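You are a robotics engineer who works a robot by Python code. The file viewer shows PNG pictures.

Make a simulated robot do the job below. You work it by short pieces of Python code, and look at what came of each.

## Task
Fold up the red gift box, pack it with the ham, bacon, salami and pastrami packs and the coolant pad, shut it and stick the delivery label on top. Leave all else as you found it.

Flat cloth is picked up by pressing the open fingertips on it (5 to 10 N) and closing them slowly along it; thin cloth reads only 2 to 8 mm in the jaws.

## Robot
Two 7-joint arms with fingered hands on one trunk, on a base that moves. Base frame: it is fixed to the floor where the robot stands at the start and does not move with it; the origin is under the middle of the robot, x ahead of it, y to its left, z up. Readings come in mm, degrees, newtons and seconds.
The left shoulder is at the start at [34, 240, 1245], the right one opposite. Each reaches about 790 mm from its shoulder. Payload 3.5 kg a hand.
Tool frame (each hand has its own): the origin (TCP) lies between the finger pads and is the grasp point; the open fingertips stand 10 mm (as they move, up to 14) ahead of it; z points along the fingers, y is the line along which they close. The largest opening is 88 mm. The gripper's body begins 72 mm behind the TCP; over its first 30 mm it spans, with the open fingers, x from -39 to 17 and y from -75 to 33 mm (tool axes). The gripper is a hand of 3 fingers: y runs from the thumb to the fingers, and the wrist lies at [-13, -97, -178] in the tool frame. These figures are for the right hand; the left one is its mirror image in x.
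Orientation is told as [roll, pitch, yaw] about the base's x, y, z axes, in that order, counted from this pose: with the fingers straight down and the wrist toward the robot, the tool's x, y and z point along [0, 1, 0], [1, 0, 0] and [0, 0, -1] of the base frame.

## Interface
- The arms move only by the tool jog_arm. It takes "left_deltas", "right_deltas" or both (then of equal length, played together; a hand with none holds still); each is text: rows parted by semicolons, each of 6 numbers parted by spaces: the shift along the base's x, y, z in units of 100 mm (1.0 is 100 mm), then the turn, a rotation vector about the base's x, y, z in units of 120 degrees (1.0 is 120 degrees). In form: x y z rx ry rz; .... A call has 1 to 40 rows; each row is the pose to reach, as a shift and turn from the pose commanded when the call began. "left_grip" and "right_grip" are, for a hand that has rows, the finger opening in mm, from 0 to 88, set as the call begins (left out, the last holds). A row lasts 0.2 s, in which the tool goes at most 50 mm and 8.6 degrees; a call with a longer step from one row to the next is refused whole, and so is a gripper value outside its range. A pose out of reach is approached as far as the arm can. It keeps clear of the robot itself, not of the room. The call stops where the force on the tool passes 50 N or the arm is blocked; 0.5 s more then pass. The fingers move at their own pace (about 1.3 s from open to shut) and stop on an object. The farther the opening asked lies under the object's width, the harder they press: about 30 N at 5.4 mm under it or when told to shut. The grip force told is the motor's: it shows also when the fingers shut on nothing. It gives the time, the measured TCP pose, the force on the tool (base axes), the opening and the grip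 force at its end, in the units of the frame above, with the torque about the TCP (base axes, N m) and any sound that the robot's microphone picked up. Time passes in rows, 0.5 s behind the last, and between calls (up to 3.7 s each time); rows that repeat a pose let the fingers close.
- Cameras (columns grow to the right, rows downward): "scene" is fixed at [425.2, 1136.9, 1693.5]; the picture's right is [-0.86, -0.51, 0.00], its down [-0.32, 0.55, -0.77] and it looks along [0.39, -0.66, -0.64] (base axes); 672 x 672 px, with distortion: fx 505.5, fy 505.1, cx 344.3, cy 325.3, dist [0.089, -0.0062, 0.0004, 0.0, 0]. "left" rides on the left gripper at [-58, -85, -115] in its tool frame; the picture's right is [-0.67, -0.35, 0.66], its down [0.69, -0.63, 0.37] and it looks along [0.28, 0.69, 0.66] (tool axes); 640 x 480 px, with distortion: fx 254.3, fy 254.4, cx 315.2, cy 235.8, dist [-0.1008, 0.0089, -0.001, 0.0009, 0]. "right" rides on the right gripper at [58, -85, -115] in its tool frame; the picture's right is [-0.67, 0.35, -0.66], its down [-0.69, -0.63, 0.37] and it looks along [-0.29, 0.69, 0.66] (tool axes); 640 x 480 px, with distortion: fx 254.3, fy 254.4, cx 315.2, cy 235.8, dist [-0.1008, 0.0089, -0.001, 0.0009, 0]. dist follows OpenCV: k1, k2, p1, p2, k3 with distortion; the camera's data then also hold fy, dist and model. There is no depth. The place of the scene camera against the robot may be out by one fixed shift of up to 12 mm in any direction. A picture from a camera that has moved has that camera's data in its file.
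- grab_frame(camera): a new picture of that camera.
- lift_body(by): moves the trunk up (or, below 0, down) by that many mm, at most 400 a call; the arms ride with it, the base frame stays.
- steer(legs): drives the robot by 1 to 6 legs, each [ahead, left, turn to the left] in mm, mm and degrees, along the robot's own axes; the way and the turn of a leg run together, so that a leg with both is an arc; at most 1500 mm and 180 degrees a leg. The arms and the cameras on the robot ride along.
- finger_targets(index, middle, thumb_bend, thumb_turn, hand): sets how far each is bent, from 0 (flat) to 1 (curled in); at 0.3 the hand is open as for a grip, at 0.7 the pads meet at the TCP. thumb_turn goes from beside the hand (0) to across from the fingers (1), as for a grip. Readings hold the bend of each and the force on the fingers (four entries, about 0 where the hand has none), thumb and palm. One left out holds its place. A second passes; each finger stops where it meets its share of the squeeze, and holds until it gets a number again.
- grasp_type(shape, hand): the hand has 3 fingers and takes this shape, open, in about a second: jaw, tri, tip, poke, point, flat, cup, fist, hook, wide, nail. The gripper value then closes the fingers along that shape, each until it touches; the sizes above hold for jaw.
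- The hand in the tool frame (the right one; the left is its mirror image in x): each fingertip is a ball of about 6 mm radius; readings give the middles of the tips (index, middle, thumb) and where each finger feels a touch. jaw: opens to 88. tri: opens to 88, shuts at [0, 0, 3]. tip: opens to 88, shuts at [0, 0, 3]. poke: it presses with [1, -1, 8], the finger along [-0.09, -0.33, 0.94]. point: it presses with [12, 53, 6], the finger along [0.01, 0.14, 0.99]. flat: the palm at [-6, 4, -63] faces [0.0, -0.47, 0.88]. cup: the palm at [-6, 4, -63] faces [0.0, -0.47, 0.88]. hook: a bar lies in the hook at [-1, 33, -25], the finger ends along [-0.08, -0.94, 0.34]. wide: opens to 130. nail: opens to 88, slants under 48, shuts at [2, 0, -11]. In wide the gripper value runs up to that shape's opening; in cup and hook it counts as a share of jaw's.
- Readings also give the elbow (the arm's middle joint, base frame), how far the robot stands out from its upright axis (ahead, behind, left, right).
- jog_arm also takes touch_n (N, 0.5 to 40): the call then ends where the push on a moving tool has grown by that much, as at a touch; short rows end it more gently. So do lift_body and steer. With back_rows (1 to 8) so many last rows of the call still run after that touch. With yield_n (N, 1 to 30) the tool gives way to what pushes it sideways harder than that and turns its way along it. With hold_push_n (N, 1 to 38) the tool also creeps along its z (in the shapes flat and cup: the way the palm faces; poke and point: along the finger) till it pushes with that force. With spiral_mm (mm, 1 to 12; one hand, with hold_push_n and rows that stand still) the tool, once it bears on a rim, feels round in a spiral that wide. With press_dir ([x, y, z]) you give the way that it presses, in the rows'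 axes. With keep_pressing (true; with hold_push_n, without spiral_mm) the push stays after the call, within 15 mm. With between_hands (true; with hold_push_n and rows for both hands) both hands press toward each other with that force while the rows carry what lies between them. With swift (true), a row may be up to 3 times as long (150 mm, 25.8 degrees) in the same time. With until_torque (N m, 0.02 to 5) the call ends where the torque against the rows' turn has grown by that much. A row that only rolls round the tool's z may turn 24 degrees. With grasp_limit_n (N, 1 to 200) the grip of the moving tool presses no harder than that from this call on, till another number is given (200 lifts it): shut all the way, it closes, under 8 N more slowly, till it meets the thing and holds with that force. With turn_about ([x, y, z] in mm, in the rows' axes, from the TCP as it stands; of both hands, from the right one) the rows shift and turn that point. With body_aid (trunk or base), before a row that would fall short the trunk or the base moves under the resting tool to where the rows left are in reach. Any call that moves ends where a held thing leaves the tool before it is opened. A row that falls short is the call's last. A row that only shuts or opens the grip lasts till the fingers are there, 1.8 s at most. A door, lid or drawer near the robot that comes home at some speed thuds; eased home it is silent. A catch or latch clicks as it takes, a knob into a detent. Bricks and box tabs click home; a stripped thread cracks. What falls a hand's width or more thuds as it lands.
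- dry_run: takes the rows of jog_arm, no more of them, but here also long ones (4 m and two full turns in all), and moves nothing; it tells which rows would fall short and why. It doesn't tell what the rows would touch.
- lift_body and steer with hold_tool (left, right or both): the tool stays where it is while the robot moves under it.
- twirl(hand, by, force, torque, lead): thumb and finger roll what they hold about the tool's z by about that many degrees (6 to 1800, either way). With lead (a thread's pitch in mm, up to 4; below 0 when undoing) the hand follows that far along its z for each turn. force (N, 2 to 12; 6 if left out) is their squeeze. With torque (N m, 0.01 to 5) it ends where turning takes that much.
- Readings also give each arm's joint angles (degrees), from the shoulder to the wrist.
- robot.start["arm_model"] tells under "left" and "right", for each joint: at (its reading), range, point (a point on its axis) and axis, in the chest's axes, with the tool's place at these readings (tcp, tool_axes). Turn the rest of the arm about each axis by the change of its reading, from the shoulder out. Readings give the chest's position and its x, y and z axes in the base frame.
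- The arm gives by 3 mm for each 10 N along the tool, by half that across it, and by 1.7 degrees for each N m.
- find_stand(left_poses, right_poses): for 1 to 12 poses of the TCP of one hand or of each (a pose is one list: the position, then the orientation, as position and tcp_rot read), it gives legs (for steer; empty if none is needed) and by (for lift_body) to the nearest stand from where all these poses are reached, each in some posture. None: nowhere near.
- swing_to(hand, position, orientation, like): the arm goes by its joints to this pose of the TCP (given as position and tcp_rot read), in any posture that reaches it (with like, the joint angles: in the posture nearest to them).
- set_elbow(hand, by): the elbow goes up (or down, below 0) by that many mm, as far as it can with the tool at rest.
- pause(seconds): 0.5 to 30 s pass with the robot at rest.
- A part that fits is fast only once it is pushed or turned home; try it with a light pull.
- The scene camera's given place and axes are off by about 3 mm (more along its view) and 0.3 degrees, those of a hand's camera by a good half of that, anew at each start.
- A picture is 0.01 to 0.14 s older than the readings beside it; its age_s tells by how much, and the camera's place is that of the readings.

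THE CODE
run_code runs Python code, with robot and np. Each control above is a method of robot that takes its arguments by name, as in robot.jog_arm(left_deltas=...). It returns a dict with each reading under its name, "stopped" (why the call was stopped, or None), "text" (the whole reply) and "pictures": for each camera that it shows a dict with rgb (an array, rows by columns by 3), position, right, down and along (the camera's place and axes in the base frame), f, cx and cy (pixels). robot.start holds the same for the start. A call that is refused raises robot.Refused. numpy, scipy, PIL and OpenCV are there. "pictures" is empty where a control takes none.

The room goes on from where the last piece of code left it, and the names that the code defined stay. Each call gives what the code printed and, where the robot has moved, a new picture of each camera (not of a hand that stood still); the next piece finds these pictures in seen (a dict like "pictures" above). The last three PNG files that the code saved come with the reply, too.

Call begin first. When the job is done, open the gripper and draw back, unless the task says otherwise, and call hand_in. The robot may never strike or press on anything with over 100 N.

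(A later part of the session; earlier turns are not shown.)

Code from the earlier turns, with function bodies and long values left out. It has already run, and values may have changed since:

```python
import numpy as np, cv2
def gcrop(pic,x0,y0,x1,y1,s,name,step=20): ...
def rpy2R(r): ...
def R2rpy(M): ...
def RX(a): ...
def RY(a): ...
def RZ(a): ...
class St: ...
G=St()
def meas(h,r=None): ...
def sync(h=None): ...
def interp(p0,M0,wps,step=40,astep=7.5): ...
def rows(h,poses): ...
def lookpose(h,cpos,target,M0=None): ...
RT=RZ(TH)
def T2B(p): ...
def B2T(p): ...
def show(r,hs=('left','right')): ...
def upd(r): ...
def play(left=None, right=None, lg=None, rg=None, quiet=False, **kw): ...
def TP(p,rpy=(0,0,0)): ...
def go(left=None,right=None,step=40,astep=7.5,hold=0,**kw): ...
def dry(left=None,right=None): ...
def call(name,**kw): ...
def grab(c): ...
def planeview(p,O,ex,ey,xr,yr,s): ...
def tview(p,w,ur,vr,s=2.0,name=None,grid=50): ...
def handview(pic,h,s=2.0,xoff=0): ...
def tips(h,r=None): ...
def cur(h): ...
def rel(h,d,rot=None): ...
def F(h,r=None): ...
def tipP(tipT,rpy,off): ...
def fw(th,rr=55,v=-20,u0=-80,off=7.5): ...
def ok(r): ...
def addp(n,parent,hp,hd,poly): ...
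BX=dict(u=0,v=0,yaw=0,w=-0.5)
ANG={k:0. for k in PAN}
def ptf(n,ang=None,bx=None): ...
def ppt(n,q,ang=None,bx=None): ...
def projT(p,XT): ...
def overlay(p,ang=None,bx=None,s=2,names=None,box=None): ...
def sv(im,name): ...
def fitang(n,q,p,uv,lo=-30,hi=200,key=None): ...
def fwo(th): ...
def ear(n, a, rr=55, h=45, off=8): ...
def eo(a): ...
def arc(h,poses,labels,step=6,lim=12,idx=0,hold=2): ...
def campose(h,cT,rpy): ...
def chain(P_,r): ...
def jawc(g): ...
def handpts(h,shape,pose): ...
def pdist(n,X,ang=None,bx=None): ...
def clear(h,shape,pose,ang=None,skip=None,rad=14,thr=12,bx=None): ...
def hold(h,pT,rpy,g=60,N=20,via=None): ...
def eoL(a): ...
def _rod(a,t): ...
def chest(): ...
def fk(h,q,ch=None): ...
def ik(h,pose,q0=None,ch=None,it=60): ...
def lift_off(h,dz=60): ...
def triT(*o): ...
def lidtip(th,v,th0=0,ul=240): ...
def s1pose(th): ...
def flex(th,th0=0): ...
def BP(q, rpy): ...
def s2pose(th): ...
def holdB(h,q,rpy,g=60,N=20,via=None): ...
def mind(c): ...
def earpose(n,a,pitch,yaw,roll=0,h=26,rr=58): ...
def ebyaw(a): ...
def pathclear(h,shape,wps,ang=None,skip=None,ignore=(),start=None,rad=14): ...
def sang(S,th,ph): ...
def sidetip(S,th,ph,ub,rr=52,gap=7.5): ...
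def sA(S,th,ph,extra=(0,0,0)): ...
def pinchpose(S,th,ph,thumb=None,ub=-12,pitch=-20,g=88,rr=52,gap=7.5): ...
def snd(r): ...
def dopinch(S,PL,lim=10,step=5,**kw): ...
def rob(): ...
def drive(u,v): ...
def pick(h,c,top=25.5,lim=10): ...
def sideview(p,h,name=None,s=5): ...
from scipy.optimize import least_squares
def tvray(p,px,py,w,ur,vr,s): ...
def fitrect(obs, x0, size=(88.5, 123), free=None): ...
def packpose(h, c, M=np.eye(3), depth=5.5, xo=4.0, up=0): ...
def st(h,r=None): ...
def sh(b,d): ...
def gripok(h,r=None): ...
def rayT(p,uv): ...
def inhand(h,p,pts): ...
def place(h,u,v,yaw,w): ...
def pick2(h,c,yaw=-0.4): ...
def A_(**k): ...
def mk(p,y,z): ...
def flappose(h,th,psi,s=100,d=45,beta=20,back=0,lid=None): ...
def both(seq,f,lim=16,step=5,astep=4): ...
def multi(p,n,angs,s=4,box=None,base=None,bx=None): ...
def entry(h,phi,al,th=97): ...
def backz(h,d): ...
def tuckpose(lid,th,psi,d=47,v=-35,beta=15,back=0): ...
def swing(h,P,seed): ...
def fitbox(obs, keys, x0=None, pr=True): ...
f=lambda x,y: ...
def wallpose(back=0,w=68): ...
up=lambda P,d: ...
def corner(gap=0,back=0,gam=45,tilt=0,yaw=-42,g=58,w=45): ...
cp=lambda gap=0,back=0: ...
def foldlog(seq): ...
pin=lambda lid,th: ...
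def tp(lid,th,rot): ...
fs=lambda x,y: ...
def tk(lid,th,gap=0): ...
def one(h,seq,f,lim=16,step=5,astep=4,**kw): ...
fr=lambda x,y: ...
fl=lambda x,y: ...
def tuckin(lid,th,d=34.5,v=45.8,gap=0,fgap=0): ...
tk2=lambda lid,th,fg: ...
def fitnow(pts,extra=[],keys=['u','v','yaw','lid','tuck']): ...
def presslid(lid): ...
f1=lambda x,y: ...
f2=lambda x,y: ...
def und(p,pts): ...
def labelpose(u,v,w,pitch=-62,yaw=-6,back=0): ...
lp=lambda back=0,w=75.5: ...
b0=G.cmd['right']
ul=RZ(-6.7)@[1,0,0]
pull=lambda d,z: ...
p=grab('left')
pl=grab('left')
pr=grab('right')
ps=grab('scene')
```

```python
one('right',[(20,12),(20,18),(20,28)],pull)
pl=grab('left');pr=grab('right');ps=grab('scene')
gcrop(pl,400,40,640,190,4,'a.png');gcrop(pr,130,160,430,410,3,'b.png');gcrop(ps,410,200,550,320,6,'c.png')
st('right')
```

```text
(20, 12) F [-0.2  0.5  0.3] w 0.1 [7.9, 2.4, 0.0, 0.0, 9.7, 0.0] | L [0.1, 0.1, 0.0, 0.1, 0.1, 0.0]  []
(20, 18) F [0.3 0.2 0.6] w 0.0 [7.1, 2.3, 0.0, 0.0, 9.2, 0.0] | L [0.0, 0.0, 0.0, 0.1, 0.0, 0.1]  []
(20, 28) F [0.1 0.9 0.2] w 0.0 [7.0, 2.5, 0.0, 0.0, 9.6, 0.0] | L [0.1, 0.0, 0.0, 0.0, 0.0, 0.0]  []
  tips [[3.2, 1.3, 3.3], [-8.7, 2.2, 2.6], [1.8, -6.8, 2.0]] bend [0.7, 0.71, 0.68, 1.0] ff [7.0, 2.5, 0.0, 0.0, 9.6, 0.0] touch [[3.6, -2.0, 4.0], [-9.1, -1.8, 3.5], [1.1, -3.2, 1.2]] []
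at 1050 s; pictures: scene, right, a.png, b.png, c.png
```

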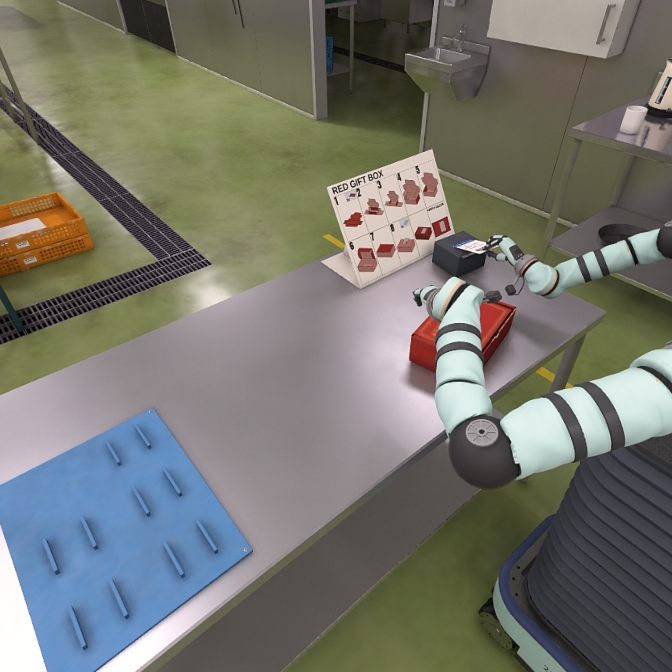

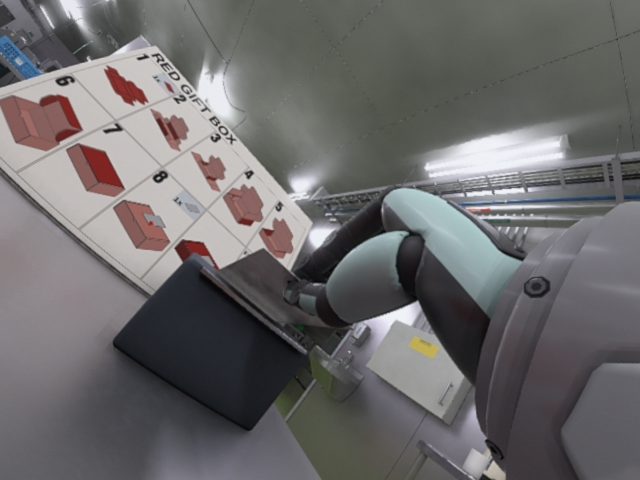

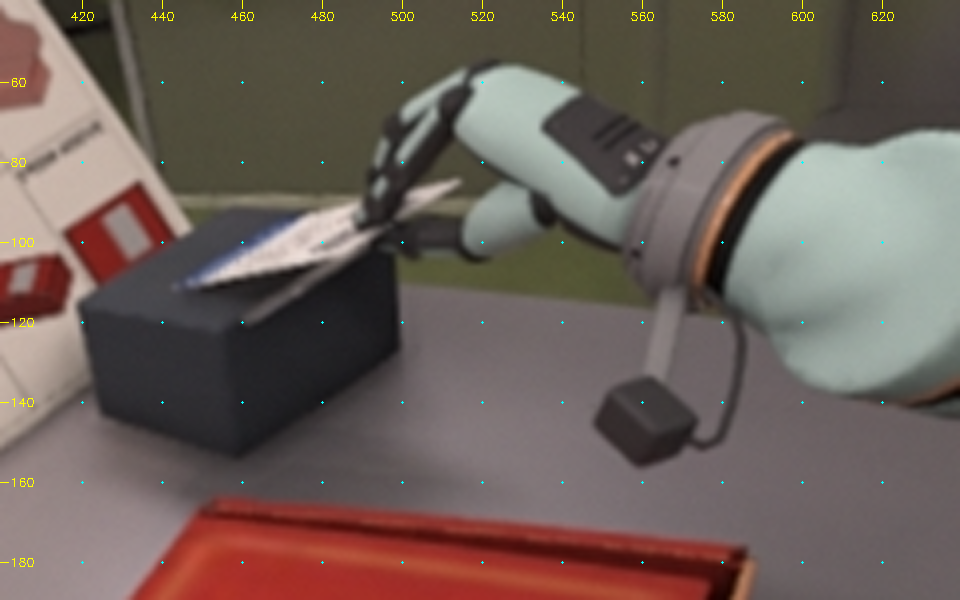

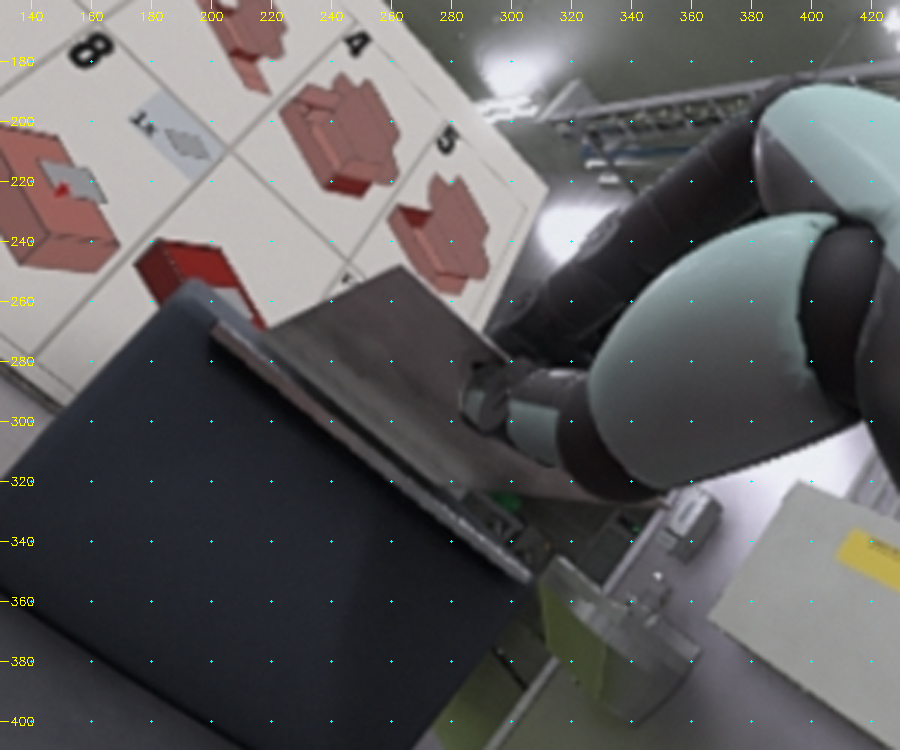

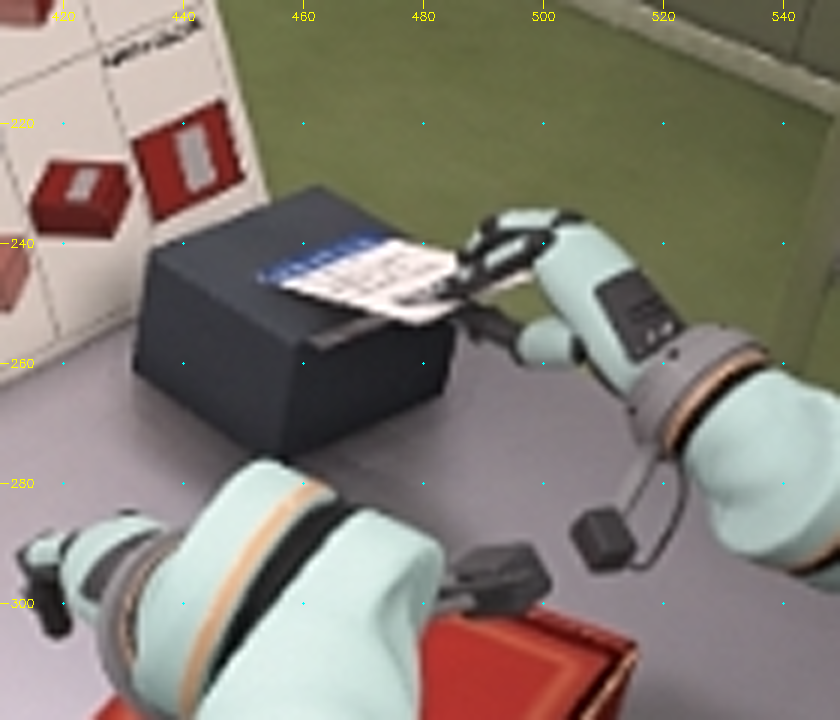

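```python
one('right',[(20,38),(20,48),(20,58),(20,70)],pull)
pl=grab('left');pr=grab('right');ps=grab('scene')
gcrop(pl,400,20,640,170,4,'a.png');gcrop(pr,130,160,430,410,3,'b.png');gcrop(ps,410,190,550,310,6,'c.png')
st('right')
```

```text
(20, 38) F [-0.2 -0.4  0.3] w 0.0 [6.7, 2.7, 0.1, 0.0, 9.4, 0.0] | L [0.0, 0.1, 0.0, 0.0, 0.0, 0.0]  []
(20, 48) F [ 0.5 -0.2 -0.7] w 0.0 [7.4, 2.4, 0.1, 0.0, 9.7, 0.0] | L [0.1, 0.1, 0.1, 0.1, 0.0, 0.0]  []
(20, 58) F [ 0.2 -0.2 -0.5] w 0.0 [7.3, 2.2, 0.1, 0.0, 9.6, 0.0] | L [0.1, 0.0, 0.1, 0.0, 0.0, 0.0]  []
(20, 70) F [ 0.3  0.6 -1.1] w 0.0 [6.8, 2.7, 0.0, 0.0, 9.4, 0.1] | L [0.0, 0.0, 0.1, 0.1, 0.0, 0.0]  []
  tips [[3.5, 2.0, 2.7], [-8.7, 2.6, 2.9], [-0.5, -5.7, 1.5]] bend [0.7, 0.71, 0.68, 1.0] ff [6.8, 2.7, 0.0, 0.0, 9.4, 0.1] touch [[4.0, -2.6, 3.2], [-8.7, -1.5, 1.9], [0.3, -1.1, 2.3]] []
at 1053 s; pictures: scene, right, a.png, b.png, c.png
```

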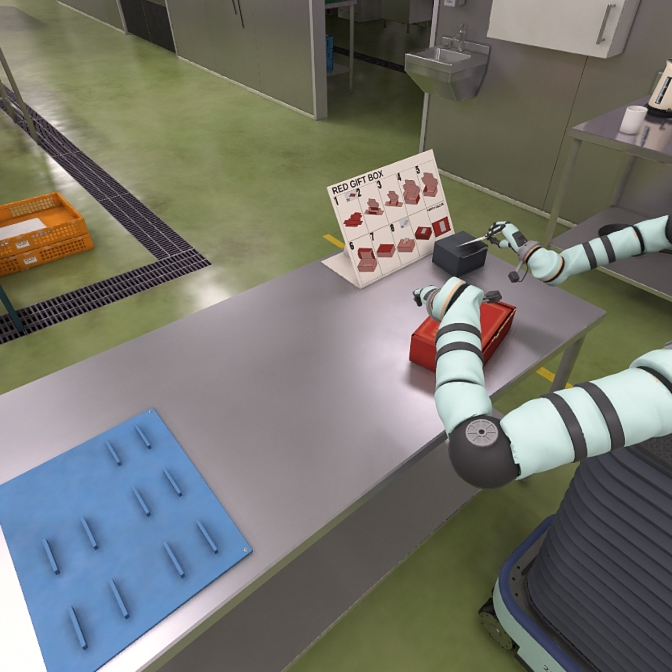

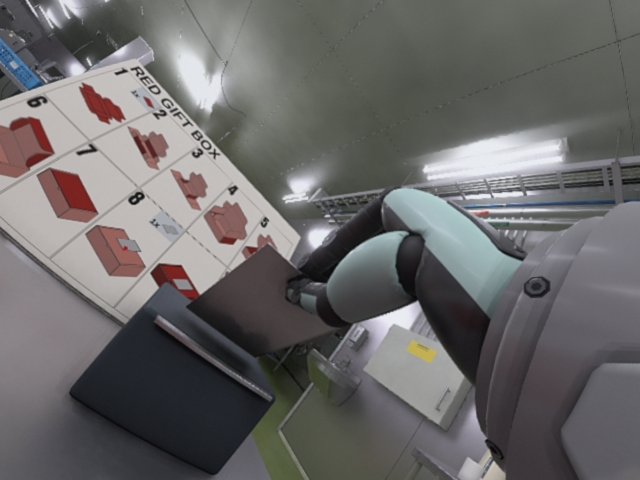

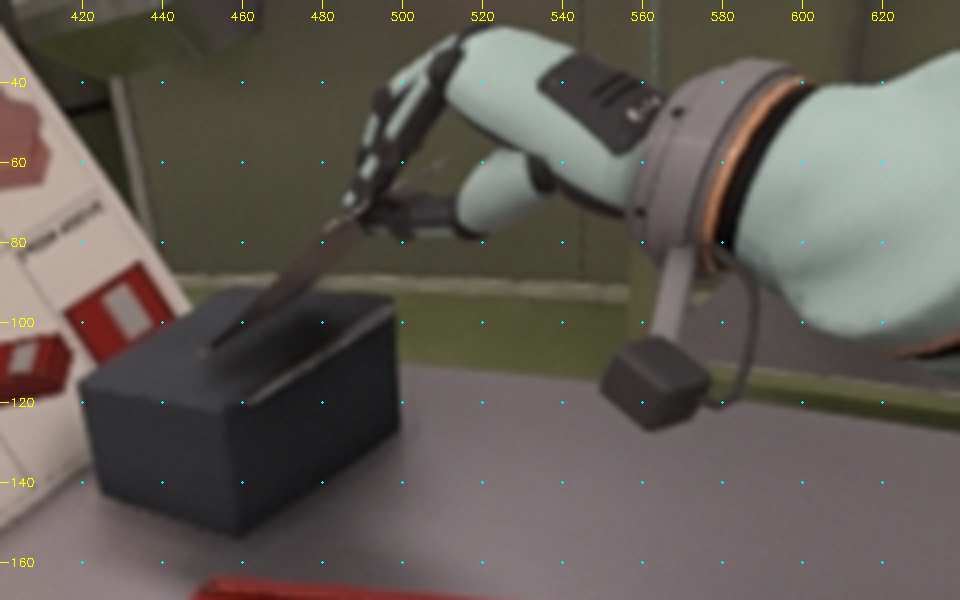

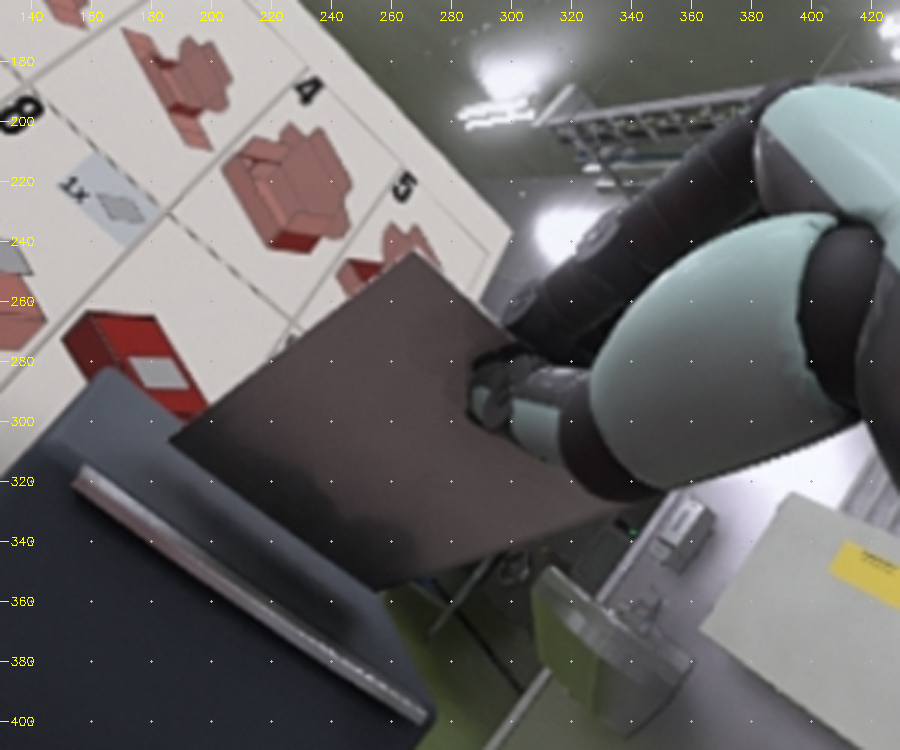

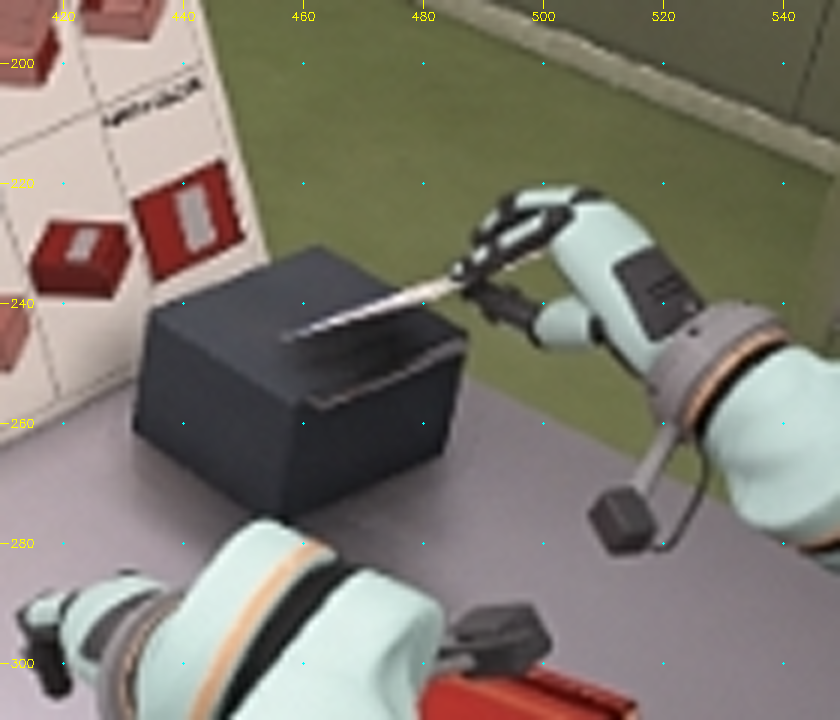

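```python
obs=[(0,rayT(pr,(186,306))),(1,rayT(pr,(255,357))),(3,rayT(pr,(267,243))),(0,rayT(pl,(449,108.5))),(0,rayT(ps,(456,246.5))),(2,rayT(pl,(508,62)))]
x,e,Q=fitrect(obs,[250,-265,120,0,30,-6],size=(114,76));print(x,e,Q)
x,e,Q=fitrect(obs[:5],[250,-265,120,0,30,-6],size=(114,76));print(x,e,Q)
print(triT((pr,(186,306)),(pl,(449,108.5))))
print(cur('right'))
```

```text
[ 254.8 -268.6  123.9  -35.3   -9.6   38.9] 26.237255298553933 [[ 259.  -205.4   97.7]
 [ 200.7 -252.5   85. ]
 [ 250.7 -331.7  150.1]
 [ 308.9 -284.6  162.7]]
[ 302.1 -282.5  130.3  -55.1    6.3   49.2] 4.385914932122404 [[ 298.7 -236.4   79.7]
 [ 249.4 -293.7   88.1]
 [ 305.5 -328.5  181. ]
 [ 354.9 -271.2  172.6]]
(array([ 300.4, -239.2,   80.1]), [3.3, 3.3])
(array([ 209.9, -260.5,  146.7]), array([[ 0.1,  0.5,  0.9],
       [ 1. , -0.1, -0.1],
       [ 0. ,  0.9, -0.5]]))
at 1053 s; pictures: none, as the robot has not moved
```

```python
def fitlab(obs,x0,pinch=None,size=(114,76)):
    C=np.array([[1,1,0],[1,-1,0],[-1,-1,0],[-1,1,0]])*[size[0]/2,size[1]/2,0]
    Rm=lambda x:RZ(x[5])@RY(x[4])@RX(x[3])
    def res(x):
        Q=C@Rm(x).T+x[:3];e=[]
        for i,(o,d) in obs:
            q=Q[i]-o;e+=list(q-d*(q@d))
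        if pinch is not None: e.append(2*(pinch-x[:3])@Rm(x)[:,2])
        return e
    s=least_squares(res,x0);x=s.x
    return x,np.abs(s.fun).max(),C@Rm(x).T+x[:3],(None if pinch is None else Rm(x).T@(pinch-x[:3]))
def pinchT():
    p,M=meas('right'); return B2T(p)+RT.T@M@np.array([0,-1.5,2.5])
print(pinchT())
for o in (obs[:3],obs[:5],obs):
    print(fitlab(o,[250,-265,120,0,30,-6],pinchT()))
```

```text
[ 211.  -259.5  142.5]
(array([ 248.6, -269.1,  112.7,   -0.7,   37.7,   -7.7]), np.float64(0.13345092813826653), array([[ 298.2, -237.5,   77.5],
       [ 288.5, -312.8,   78.3],
       [ 199.1, -300.7,  148. ],
       [ 208.8, -225.3,  147.2]]), array([-48.7,   4.4,   0. ]))
(array([ 248.5, -269.7,  113.3,    0.9,   36.8,   -8. ]), np.float64(3.7830802178641534), array([[ 299.3, -238.4,   79.6],
       [ 288.1, -313.6,   78.7],
       [ 197.7, -300.9,  147. ],
       [ 209. , -225.7,  148. ]]), array([-48.4,   4.8,   0.1]))
(array([ 252. , -269.8,  112.2,   -1. ,   36.8,   -9.3]), np.float64(6.139670139178179), array([[ 302.7, -239.6,   77.5],
       [ 291.2, -314.8,   78.5],
       [ 201.2, -300. ,  146.9],
       [ 212.7, -224.9,  145.9]]), array([-51.9,   3.6,  -0.9]))
at 1053 s; pictures: none, as the robot has not moved
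```

```python
one('right',[(20,85),(20,100)],pull)
pl=grab('left');pr=grab('right');ps=grab('scene')
gcrop(pl,400,0,640,150,4,'a.png');gcrop(pr,130,160,430,410,3,'b.png')
st('right')
```

```text
(20, 85) F [ 0.1  0.1 -0.3] w 0.0 [7.4, 2.6, 0.0, 0.0, 9.9, 0.0] | L [0.0, 0.0, 0.1, 0.0, 0.0, 0.0]  []
(20, 100) F [ 0.7 -0.1  0.6] w 0.0 [7.5, 2.5, 0.0, 0.0, 9.9, 0.0] | L [0.0, 0.0, 0.0, 0.0, 0.0, 0.0]  []
  tips [[3.5, 2.0, 2.7], [-10.0, 3.0, 3.1], [-0.5, -5.7, 1.5]] bend [0.7, 0.71, 0.68, 1.0] ff [7.5, 2.5, 0.0, 0.0, 9.9, 0.0] touch [[3.8, -0.9, 2.3], [-10.5, -0.6, 2.2], [0.0, -1.6, 2.3]] []
at 1055 s; pictures: scene, right, a.png, b.png
```

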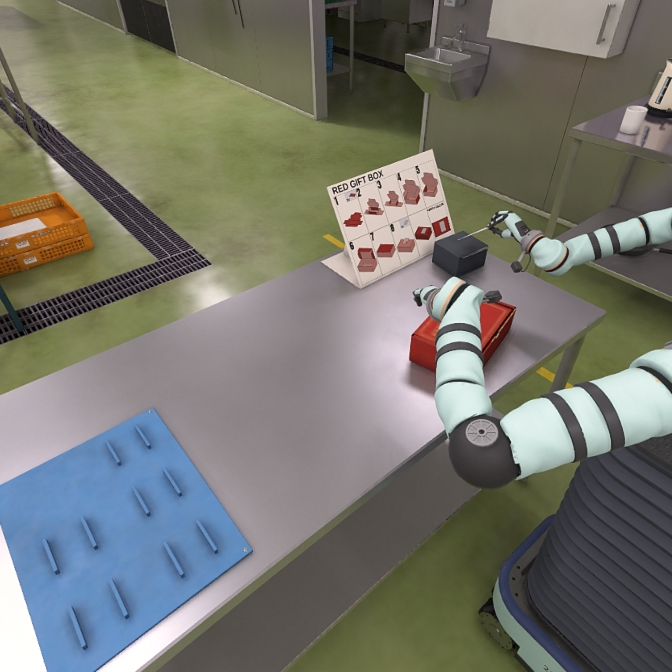

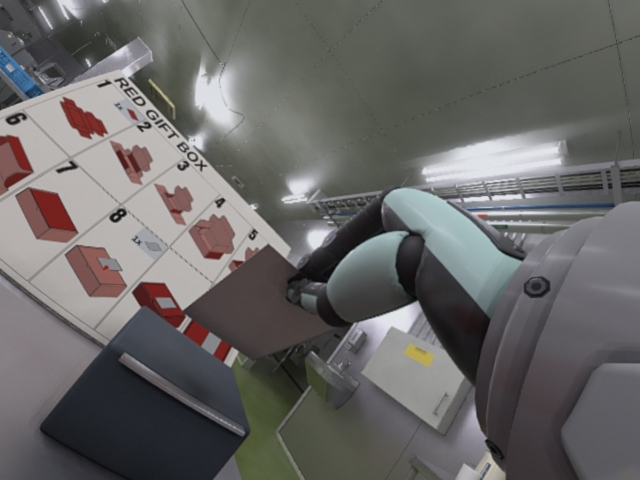

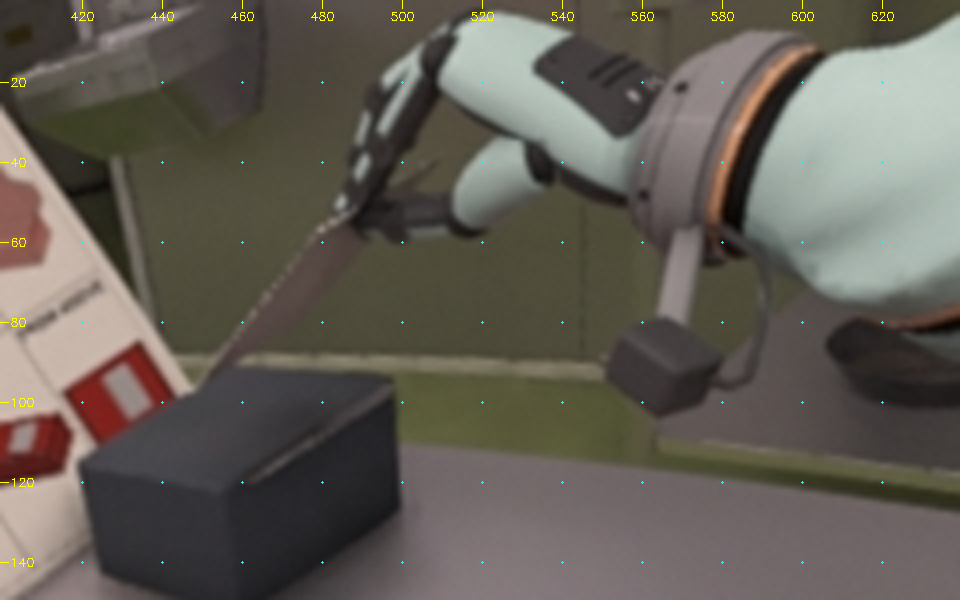

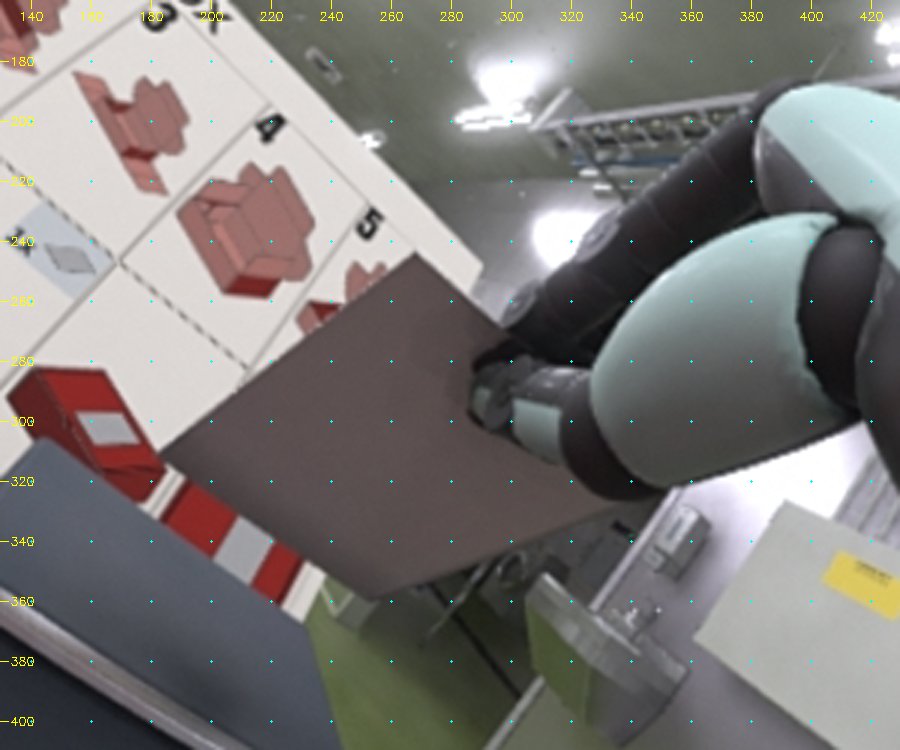

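```python
obs=[(0,rayT(pr,(182.5,310.5))),(1,rayT(pr,(252.5,359.5))),(3,rayT(pr,(267.5,243.7)))]
x,e,Q,pin=fitlab(obs,[250,-265,140,0,30,-6],pinchT());print(x,e,Q,pin)
p,M=meas('right');Mt=RT.T@M;pt=B2T(p)
LABT=(Q-pt)@Mt   # label corners in tool frame
print(LABT)
print(G.last['right_joints'] if 'right_joints' in G.last else [k for k in G.last])
```

```text
[ 247.7 -267.9  142.1   -1.7   39.9   -7.1] 0.3219537353398749 [[ 295.1 -235.5  104.6]
 [ 287.2 -311.1  106.4]
 [ 200.4 -300.3  179.5]
 [ 208.3 -224.8  177.7]] [-49.5   4.7  -0. ]
[[ 32.9 -24.2 106.7]
 [-43.1 -22.1 106.9]
 [-42.7   1.2  -4.7]
 [ 33.3  -0.8  -4.9]]
['stopped', 'text', 't', 'left_position', 'left_tcp_rot', 'left_contact_force', 'left_wrist_torque', 'left_width', 'left_grip_force', 'left_shape', 'left_bend', 'left_finger forces', 'left_fingertips', 'left_joint angles', 'left_elbow', 'right_position', 'right_tcp_rot', 'right_contact_force', 'right_wrist_torque', 'right_width', 'right_grip_force', 'right_shape', 'right_bend', 'right_finger forces', 'right_fingertips', 'right_joint angles', 'right_elbow', 'trunk travel left (down, up)', 'robot x, y, heading', 'stands out', 'chest position', 'chest axes', 'pictures', 'arm_model', "left joints allow a turn about the tool's z of", "right joints allow a turn about the tool's z of", 'left_mean force', 'right_mean force', 'left_touch', 'stopped in row 10 (left hand)', 'stopped in row 7 (left hand)', 'stopped in row 6 (left hand)', 'left_still pressing with', 'right hand out of reach, approached as far as the arm can', 'right_touch', 'stopped in row 4 (left hand)', 'stopped in row 6 (right hand)', 'right_still pressing with', 'left hand out of reach, approached as far as the arm can', 'stopped in row 12 (right hand)', 'stopped in row 5 (right hand)', 'stopped in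 row 5 (left hand)', 'stopped in row 12 (left hand)', 'heard', 'stopped in row 3 (right hand)', 'stopped in row 9 (right hand)', 'stopped in row 2 (left hand)', 'stopped in row 8 (right hand)', 'stopped in row 13 (left hand)', 'stopped in row 1 (right hand)']
at 1055 s; pictures: none, as the robot has not moved
```

```python
PIN=np.array([0,-1.5,2.5])
def LP(u,v,w,pitch=-62,dyaw=0):
    # pinch point at box coords
    M=RZ(BX['yaw']+dyaw)@rpy2R((0,pitch,0))
    q=ppt('base',[u,v,0])*[1,1,0]+[0,0,w]
    return TP(q-M@PIN,M)
def labQ(P):
    return B2T(P[0])+LABT@(RT.T@P[1]).T
def toBox(X):
    X=np.atleast_2d(X)-[BX['u'],BX['v'],0]; return X@RZ(BX['yaw'])
P=LP(-25,-15,180); print(toBox(labQ(P)))
wps=[rel('right',[-30,0,20]),LP(-25,-15,190),LP(-25,-15,150),LP(-47,-15,92)]
dry(right=wps)
for pitch in (-62,-58,-55,-50):
    for w in (100,94,90):
        print(pitch,w,clear('right',0,LP(-47,-15,w,pitch),thr=15))
print(pathclear('right',0,wps[:3]))
```

```text
[[ 56.3  17.9 111.1]
 [ 57.5 -58.1 112.8]
 [-30.1 -57.7 185.8]
 [-31.2  18.3 184.1]]
every row is in reach
-62 100 {'front': (8, (3, -27, -37)), 'lid': (11, (0, -7, 3)), 'tuck': (12, (1, -15, -13))}
-62 94 {'front': (3, (3, -27, -37)), 'lid': (5, (0, -7, 3)), 'tuck': (6, (1, -15, -13))}
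-62 90 {'front': (0, (2, -22, -27)), 'lid': (1, (0, -7, 3)), 'tuck': (2, (1, -15, -13))}
-58 100 {'front': (11, (3, -27, -37)), 'lid': (11, (0, -7, 3)), 'tuck': (13, (1, -15, -13))}
-58 94 {'front': (6, (3, -27, -37)), 'lid': (5, (0, -7, 3)), 'tuck': (7, (1, -15, -13))}
-58 90 {'front': (2, (2, -20, -23)), 'lid': (1, (0, -7, 3)), 'tuck': (3, (1, -15, -13))}
-55 100 {'front': (13, (3, -27, -37)), 'lid': (11, (0, -7, 3)), 'tuck': (14, (1, -13, -10))}
-55 94 {'front': (8, (2, -20, -23)), 'lid': (5, (0, -7, 3)), 'tuck': (8, (1, -15, -13))}
-55 90 {'front': (4, (2, -20, -23)), 'lid': (1, (0, -7, 3)), 'tuck': (4, (1, -15, -13))}
-50 100 {'lid': (11, (0, -7, 3))}
-50 94 {'front': (10, (1, -18, -20)), 'lid': (5, (0, -7, 3)), 'tuck': (10, (1, -13, -10))}
-50 90 {'front': (7, (2, -20, -23)), 'lid': (1, (0, -7, 3)), 'tuck': (6, (1, -13, -10))}
(99, None, None)
at 1055 s; pictures: scene
```

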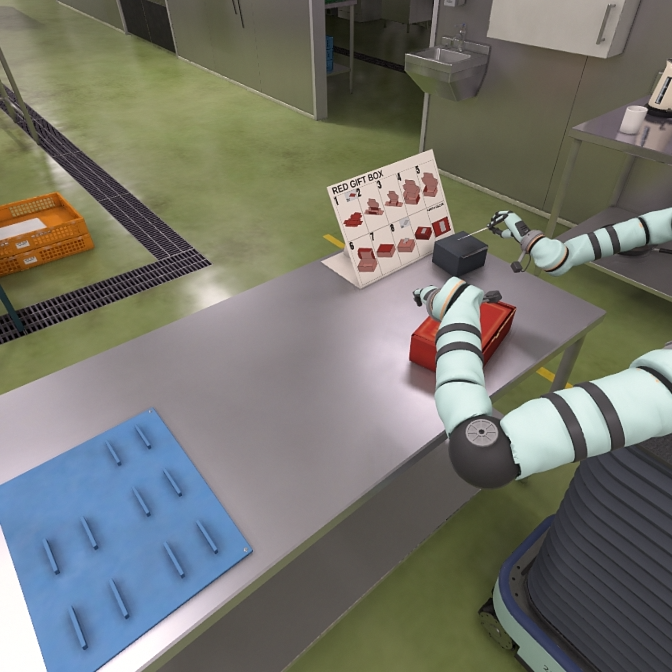

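```python
r=go(right=[rel('right',[-30,0,20]),LP(-23,-15,190)],step=12,astep=2,hold=1)
st('right')
pl=grab('left');pr=grab('right');ps=grab('scene')
sv(overlay(pl,names=['lid','front','sideL','sideR']),'a.png');sv(overlay(pr,names=['lid','front','sideL','sideR']),'b.png')
```

```text
t=1062 stopped=None
 R T[ 33.   -5.8 192.6] rpyT[ -0.8 -61.9  15.1] F_T[ 0.2  1.5 -0.2] tq[-0.04 -0.01 -0.01] w=0.0 g=12.2
  | right_touch: [[4.6, -2.2, 2.4], [-9.2, -1.2, 1.3], [0.3, -2.6, 2.4]]
  tips [[3.9, 0.8, 3.2], [-9.7, 4.1, 1.8], [-0.5, -5.7, 1.5]] bend [0.7, 0.71, 0.68, 1.0] ff [6.8, 2.8, 0.1, 0.0, 9.8, 0.0] touch [[4.6, -2.2, 2.4], [-9.2, -1.2, 1.3], [0.3, -2.6, 2.4]] []
at 1062 s; pictures: scene, right, a.png, b.png
```

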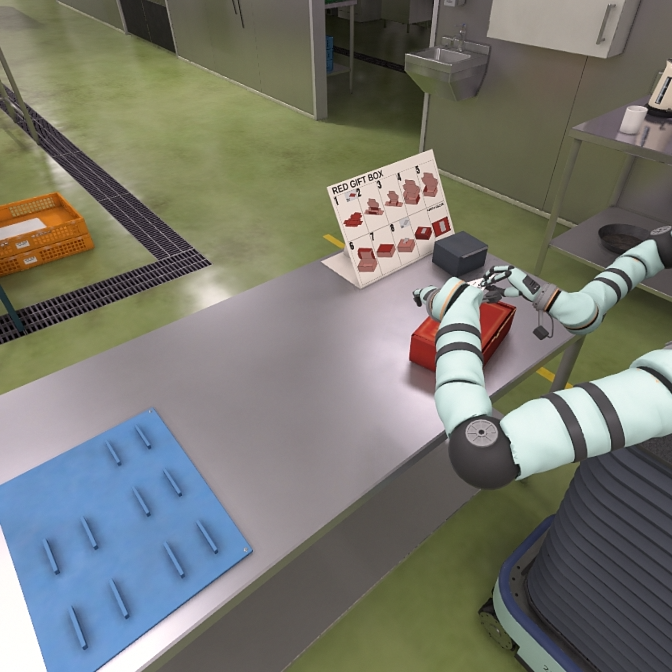

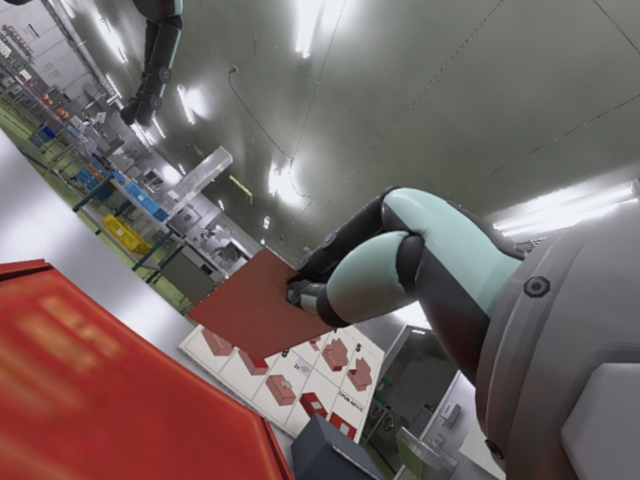

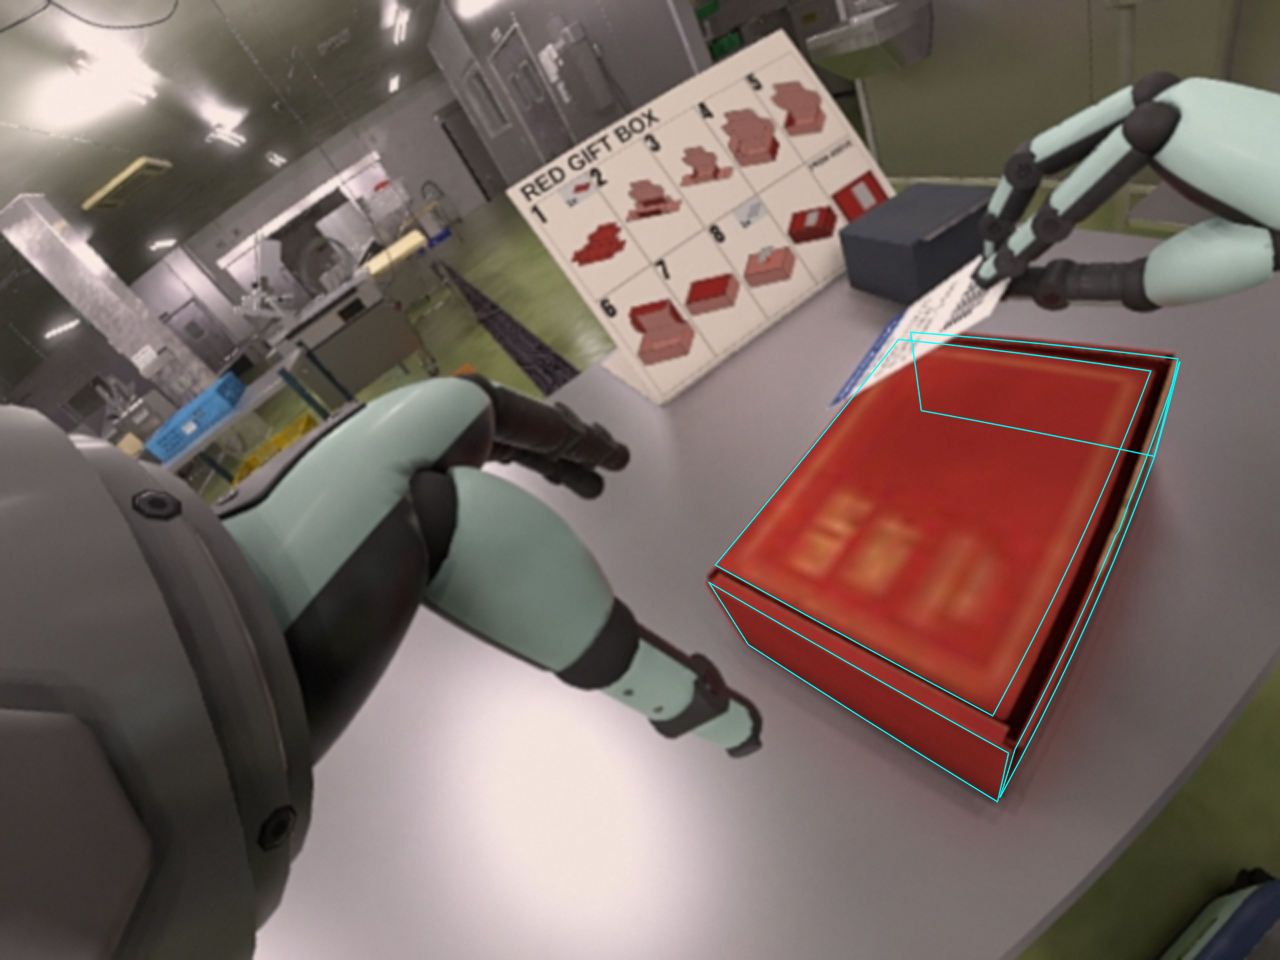

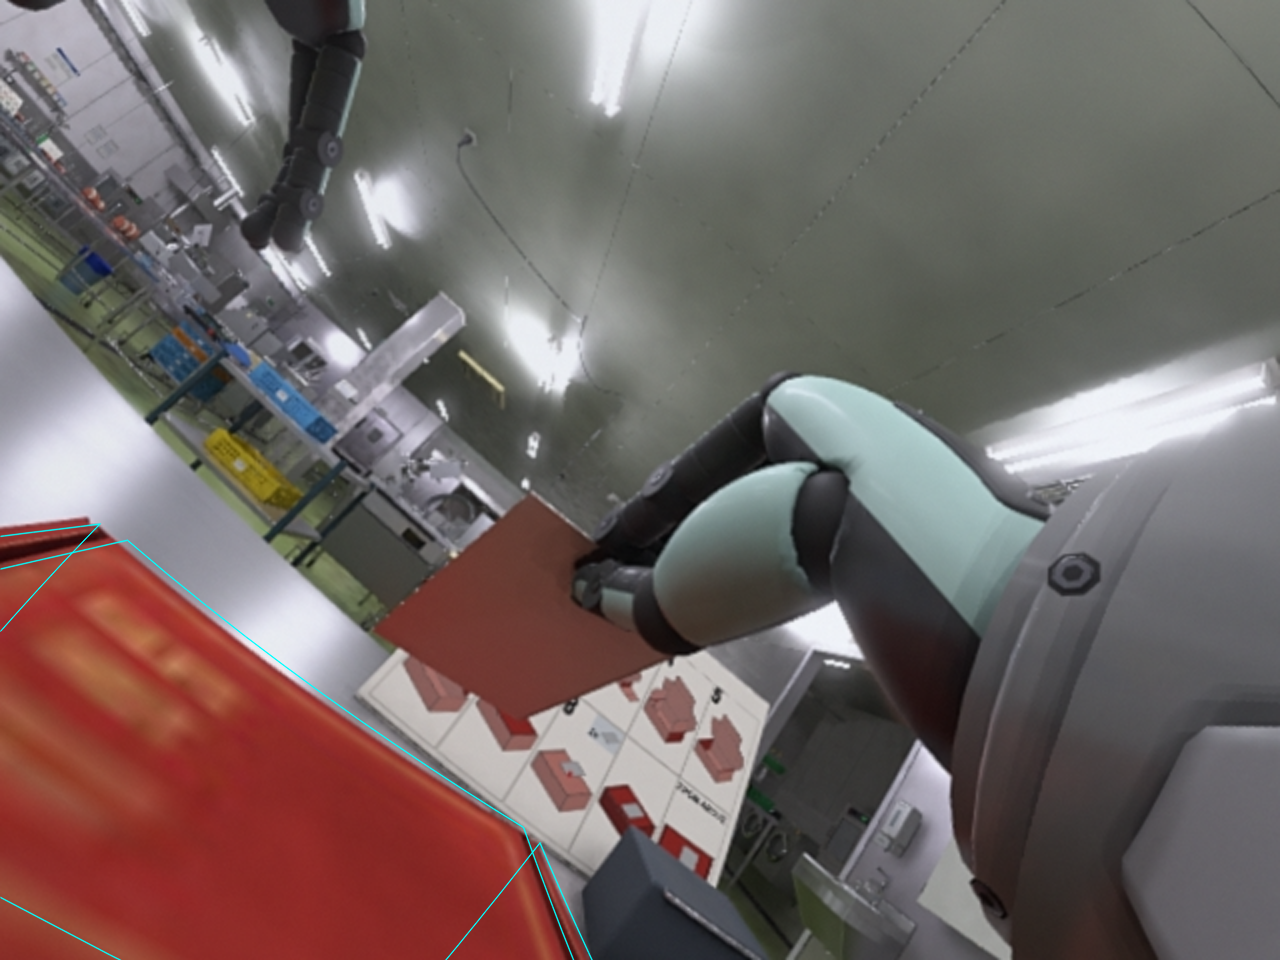

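```python
gcrop(pr,160,220,380,380,5,'a.png',10);gcrop(pl,400,110,540,220,7,'b.png',10)
```

```text
at 1062 s; pictures: a.png, b.png
```

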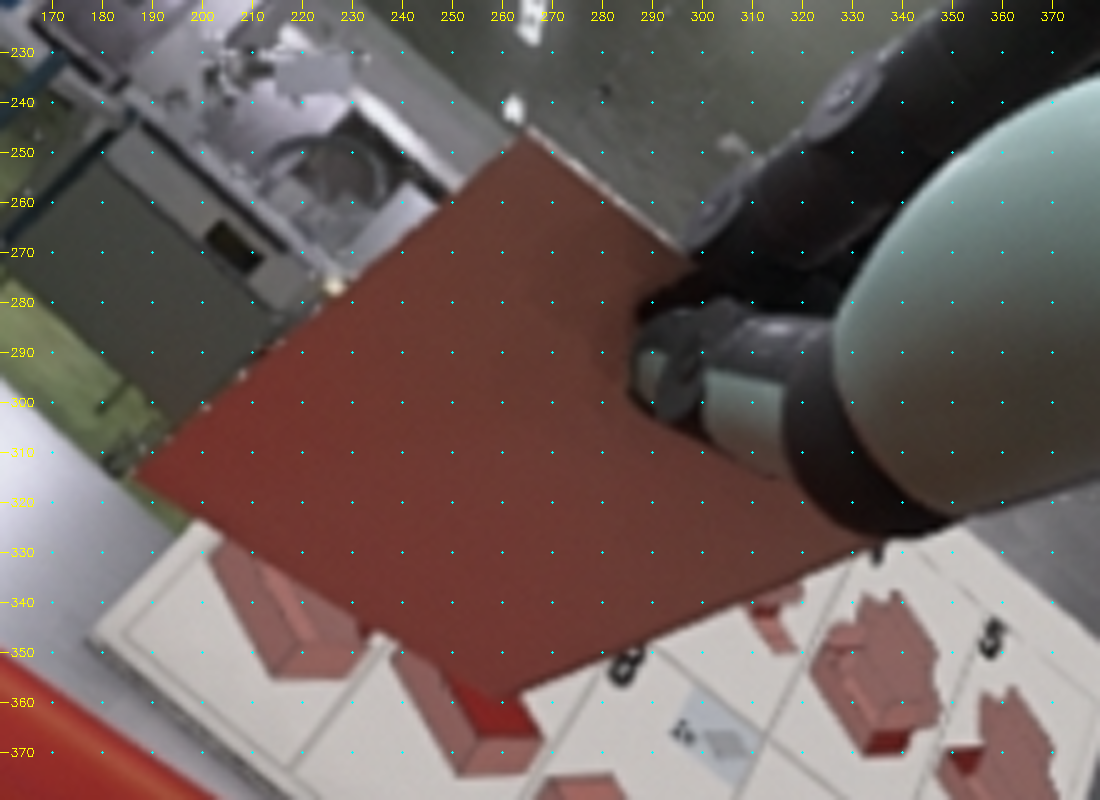

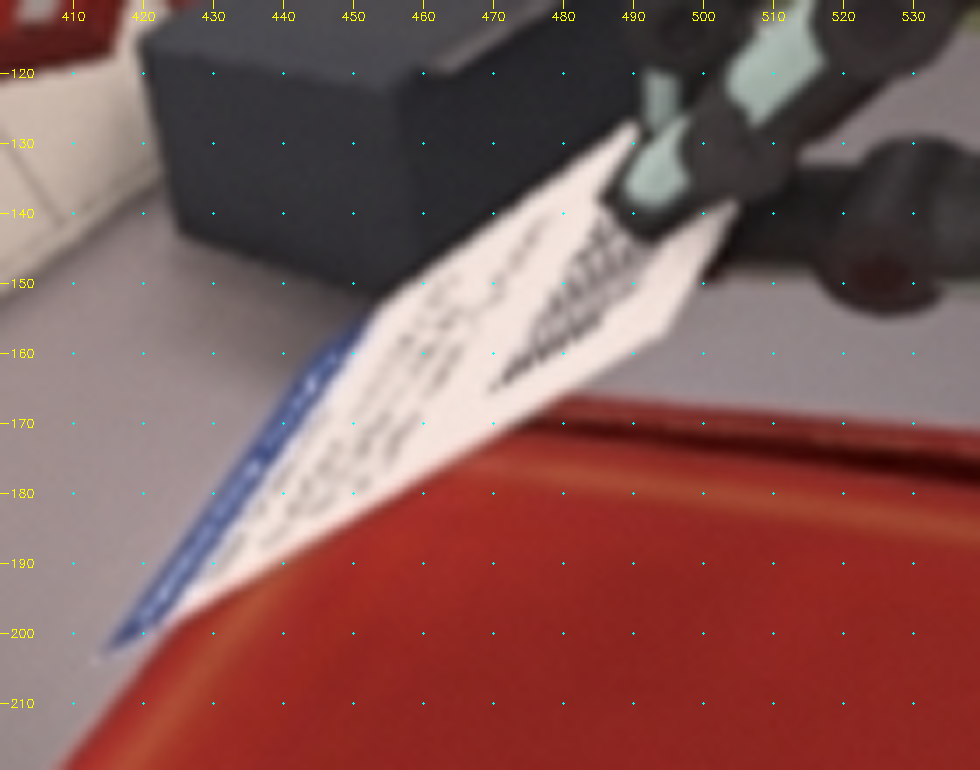

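```python
obs=[(0,rayT(pr,(185.5,315))),(1,rayT(pr,(257,360.5))),(3,rayT(pr,(264.7,246)))]
obl=[(0,rayT(pl,(413.5,204))),(3,rayT(pl,(495,157))),(1,rayT(pl,(446,158.5)))]
for o in (obs,obs+obl[:2],obs+obl):
    x,e,Q,pin=fitlab(o,[70,0,160,0,40,14],pinchT());print(x,e,toBox(Q),pin)
x,e,Q,pin=fitlab(obs+obl[:2],[70,0,160,0,40,14],pinchT())
print(projT(pl,Q)[0],projT(pr,Q)[0])
print(triT((pr,(185.5,315)),(pl,(413.5,204))),triT((pr,(264.7,246)),(pl,(495,157))),triT((pr,(257,360.5)),(pl,(446,158.5))))
```

```text
[ 74.6  -2.2 157.3  -5.3  39.8  11. ] 0.3681496873611714 [[ 59.6  16.3 118.1]
 [ 59.6 -59.5 123.5]
 [-27.8 -54.4 196.5]
 [-27.8  21.4 191.1]] [-51.7   4.5  -0. ]
[ 73.5  -3.4 158.5  -4.7  39.5  11.5] 2.232619640710311 [[ 58.4  15.7 119.9]
 [ 58.5 -60.1 124.7]
 [-29.4 -55.6 197.1]
 [-29.5  20.2 192.4]] [-49.9   5.8   0.3]
[ 72.8  -3.7 159.7  -6.6  39.1  10.2] 3.4431244427941294 [[ 57.9  14.5 120.4]
 [ 57.8 -61.2 127.1]
 [-30.3 -54.7 199.1]
 [-30.3  21.  192.3]] [-48.7   5.1   0.1]
[[412.9 206.8]
 [444.1 164.4]
 [524.4 104.1]
 [492.6 158.4]] [[187.1 313.8]
 [258.9 360.5]
 [357.8 319.9]
 [268.5 246.1]]
(array([107.8,  41. , 120. ]), [2.2, 2.2]) (array([ 19.5,  24.9, 192.2]), [1.7, 1.7]) (array([125.4, -32.7, 127.2]), [4.4, 4.4])
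at 1062 s; pictures: none, as the robot has not moved
```

```python
def arc(th,pitch=-62,v=-15,dy=0,L=107,u0=59.5):
    return LP(u0-L*np.cos(np.radians(th)),v,80+L*np.sin(np.radians(th)),pitch,dy)
one('right',[(-23,-15,170),(-23,-15,155)],LP)
one('right',[(40,),(35,),(30,),(25,)],arc,step=3)
st('right')
pl=grab('left');pr=grab('right')
gcrop(pr,160,200,380,360,5,'a.png',10);gcrop(pl,400,130,580,270,6,'b.png',10)
```

```text
(-23, -15, 170) F [ 0.5 -0.2 -0.2] w 0.1 [7.1, 2.8, 0.0, 0.0, 9.8, 0.1] | L [0.1, 0.1, 0.0, 0.0, 0.0, 0.0]  []
(-23, -15, 155) F [-0.8  1.  -0.5] w 0.1 [7.1, 2.8, 0.1, 0.1, 9.8, 0.0] | L [0.0, 0.0, 0.0, 0.0, 0.0, 0.0]  []
(40,) F [ 0.4 -0.1  0.4] w 0.2 [7.0, 2.8, 0.1, 0.0, 9.8, 0.0] | L [0.0, 0.1, 0.0, 0.0, 0.0, 0.0]  []
(35,) F [0.5 0.2 0.1] w 0.0 [7.1, 2.4, 0.0, 0.0, 9.4, 0.0] | L [0.0, 0.0, 0.0, 0.1, 0.0, 0.0]  []
(30,) F [ 0.6 -0.2  0.2] w 0.0 [8.2, 2.7, 0.0, 0.0, 10.6, 0.1] | L [0.0, 0.0, 0.1, 0.1, 0.0, 0.1]  []
(25,) F [-0.7  0.2  0.4] w 0.0 [8.5, 2.4, 0.0, 0.1, 10.8, 0.0] | L [0.0, 0.0, 0.1, 0.0, 0.0, 0.0]  []
  tips [[5.4, 0.2, 3.9], [-9.7, 4.1, 1.8], [-0.9, -6.9, 2.4]] bend [0.71, 0.71, 0.68, 1.0] ff [8.5, 2.4, 0.0, 0.1, 10.8, 0.0] touch [[4.5, -2.9, 2.5], [-9.0, -1.3, 3.1], [0.2, -2.8, 1.3]] []
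at 1068 s; pictures: scene, right, a.png, b.png
```

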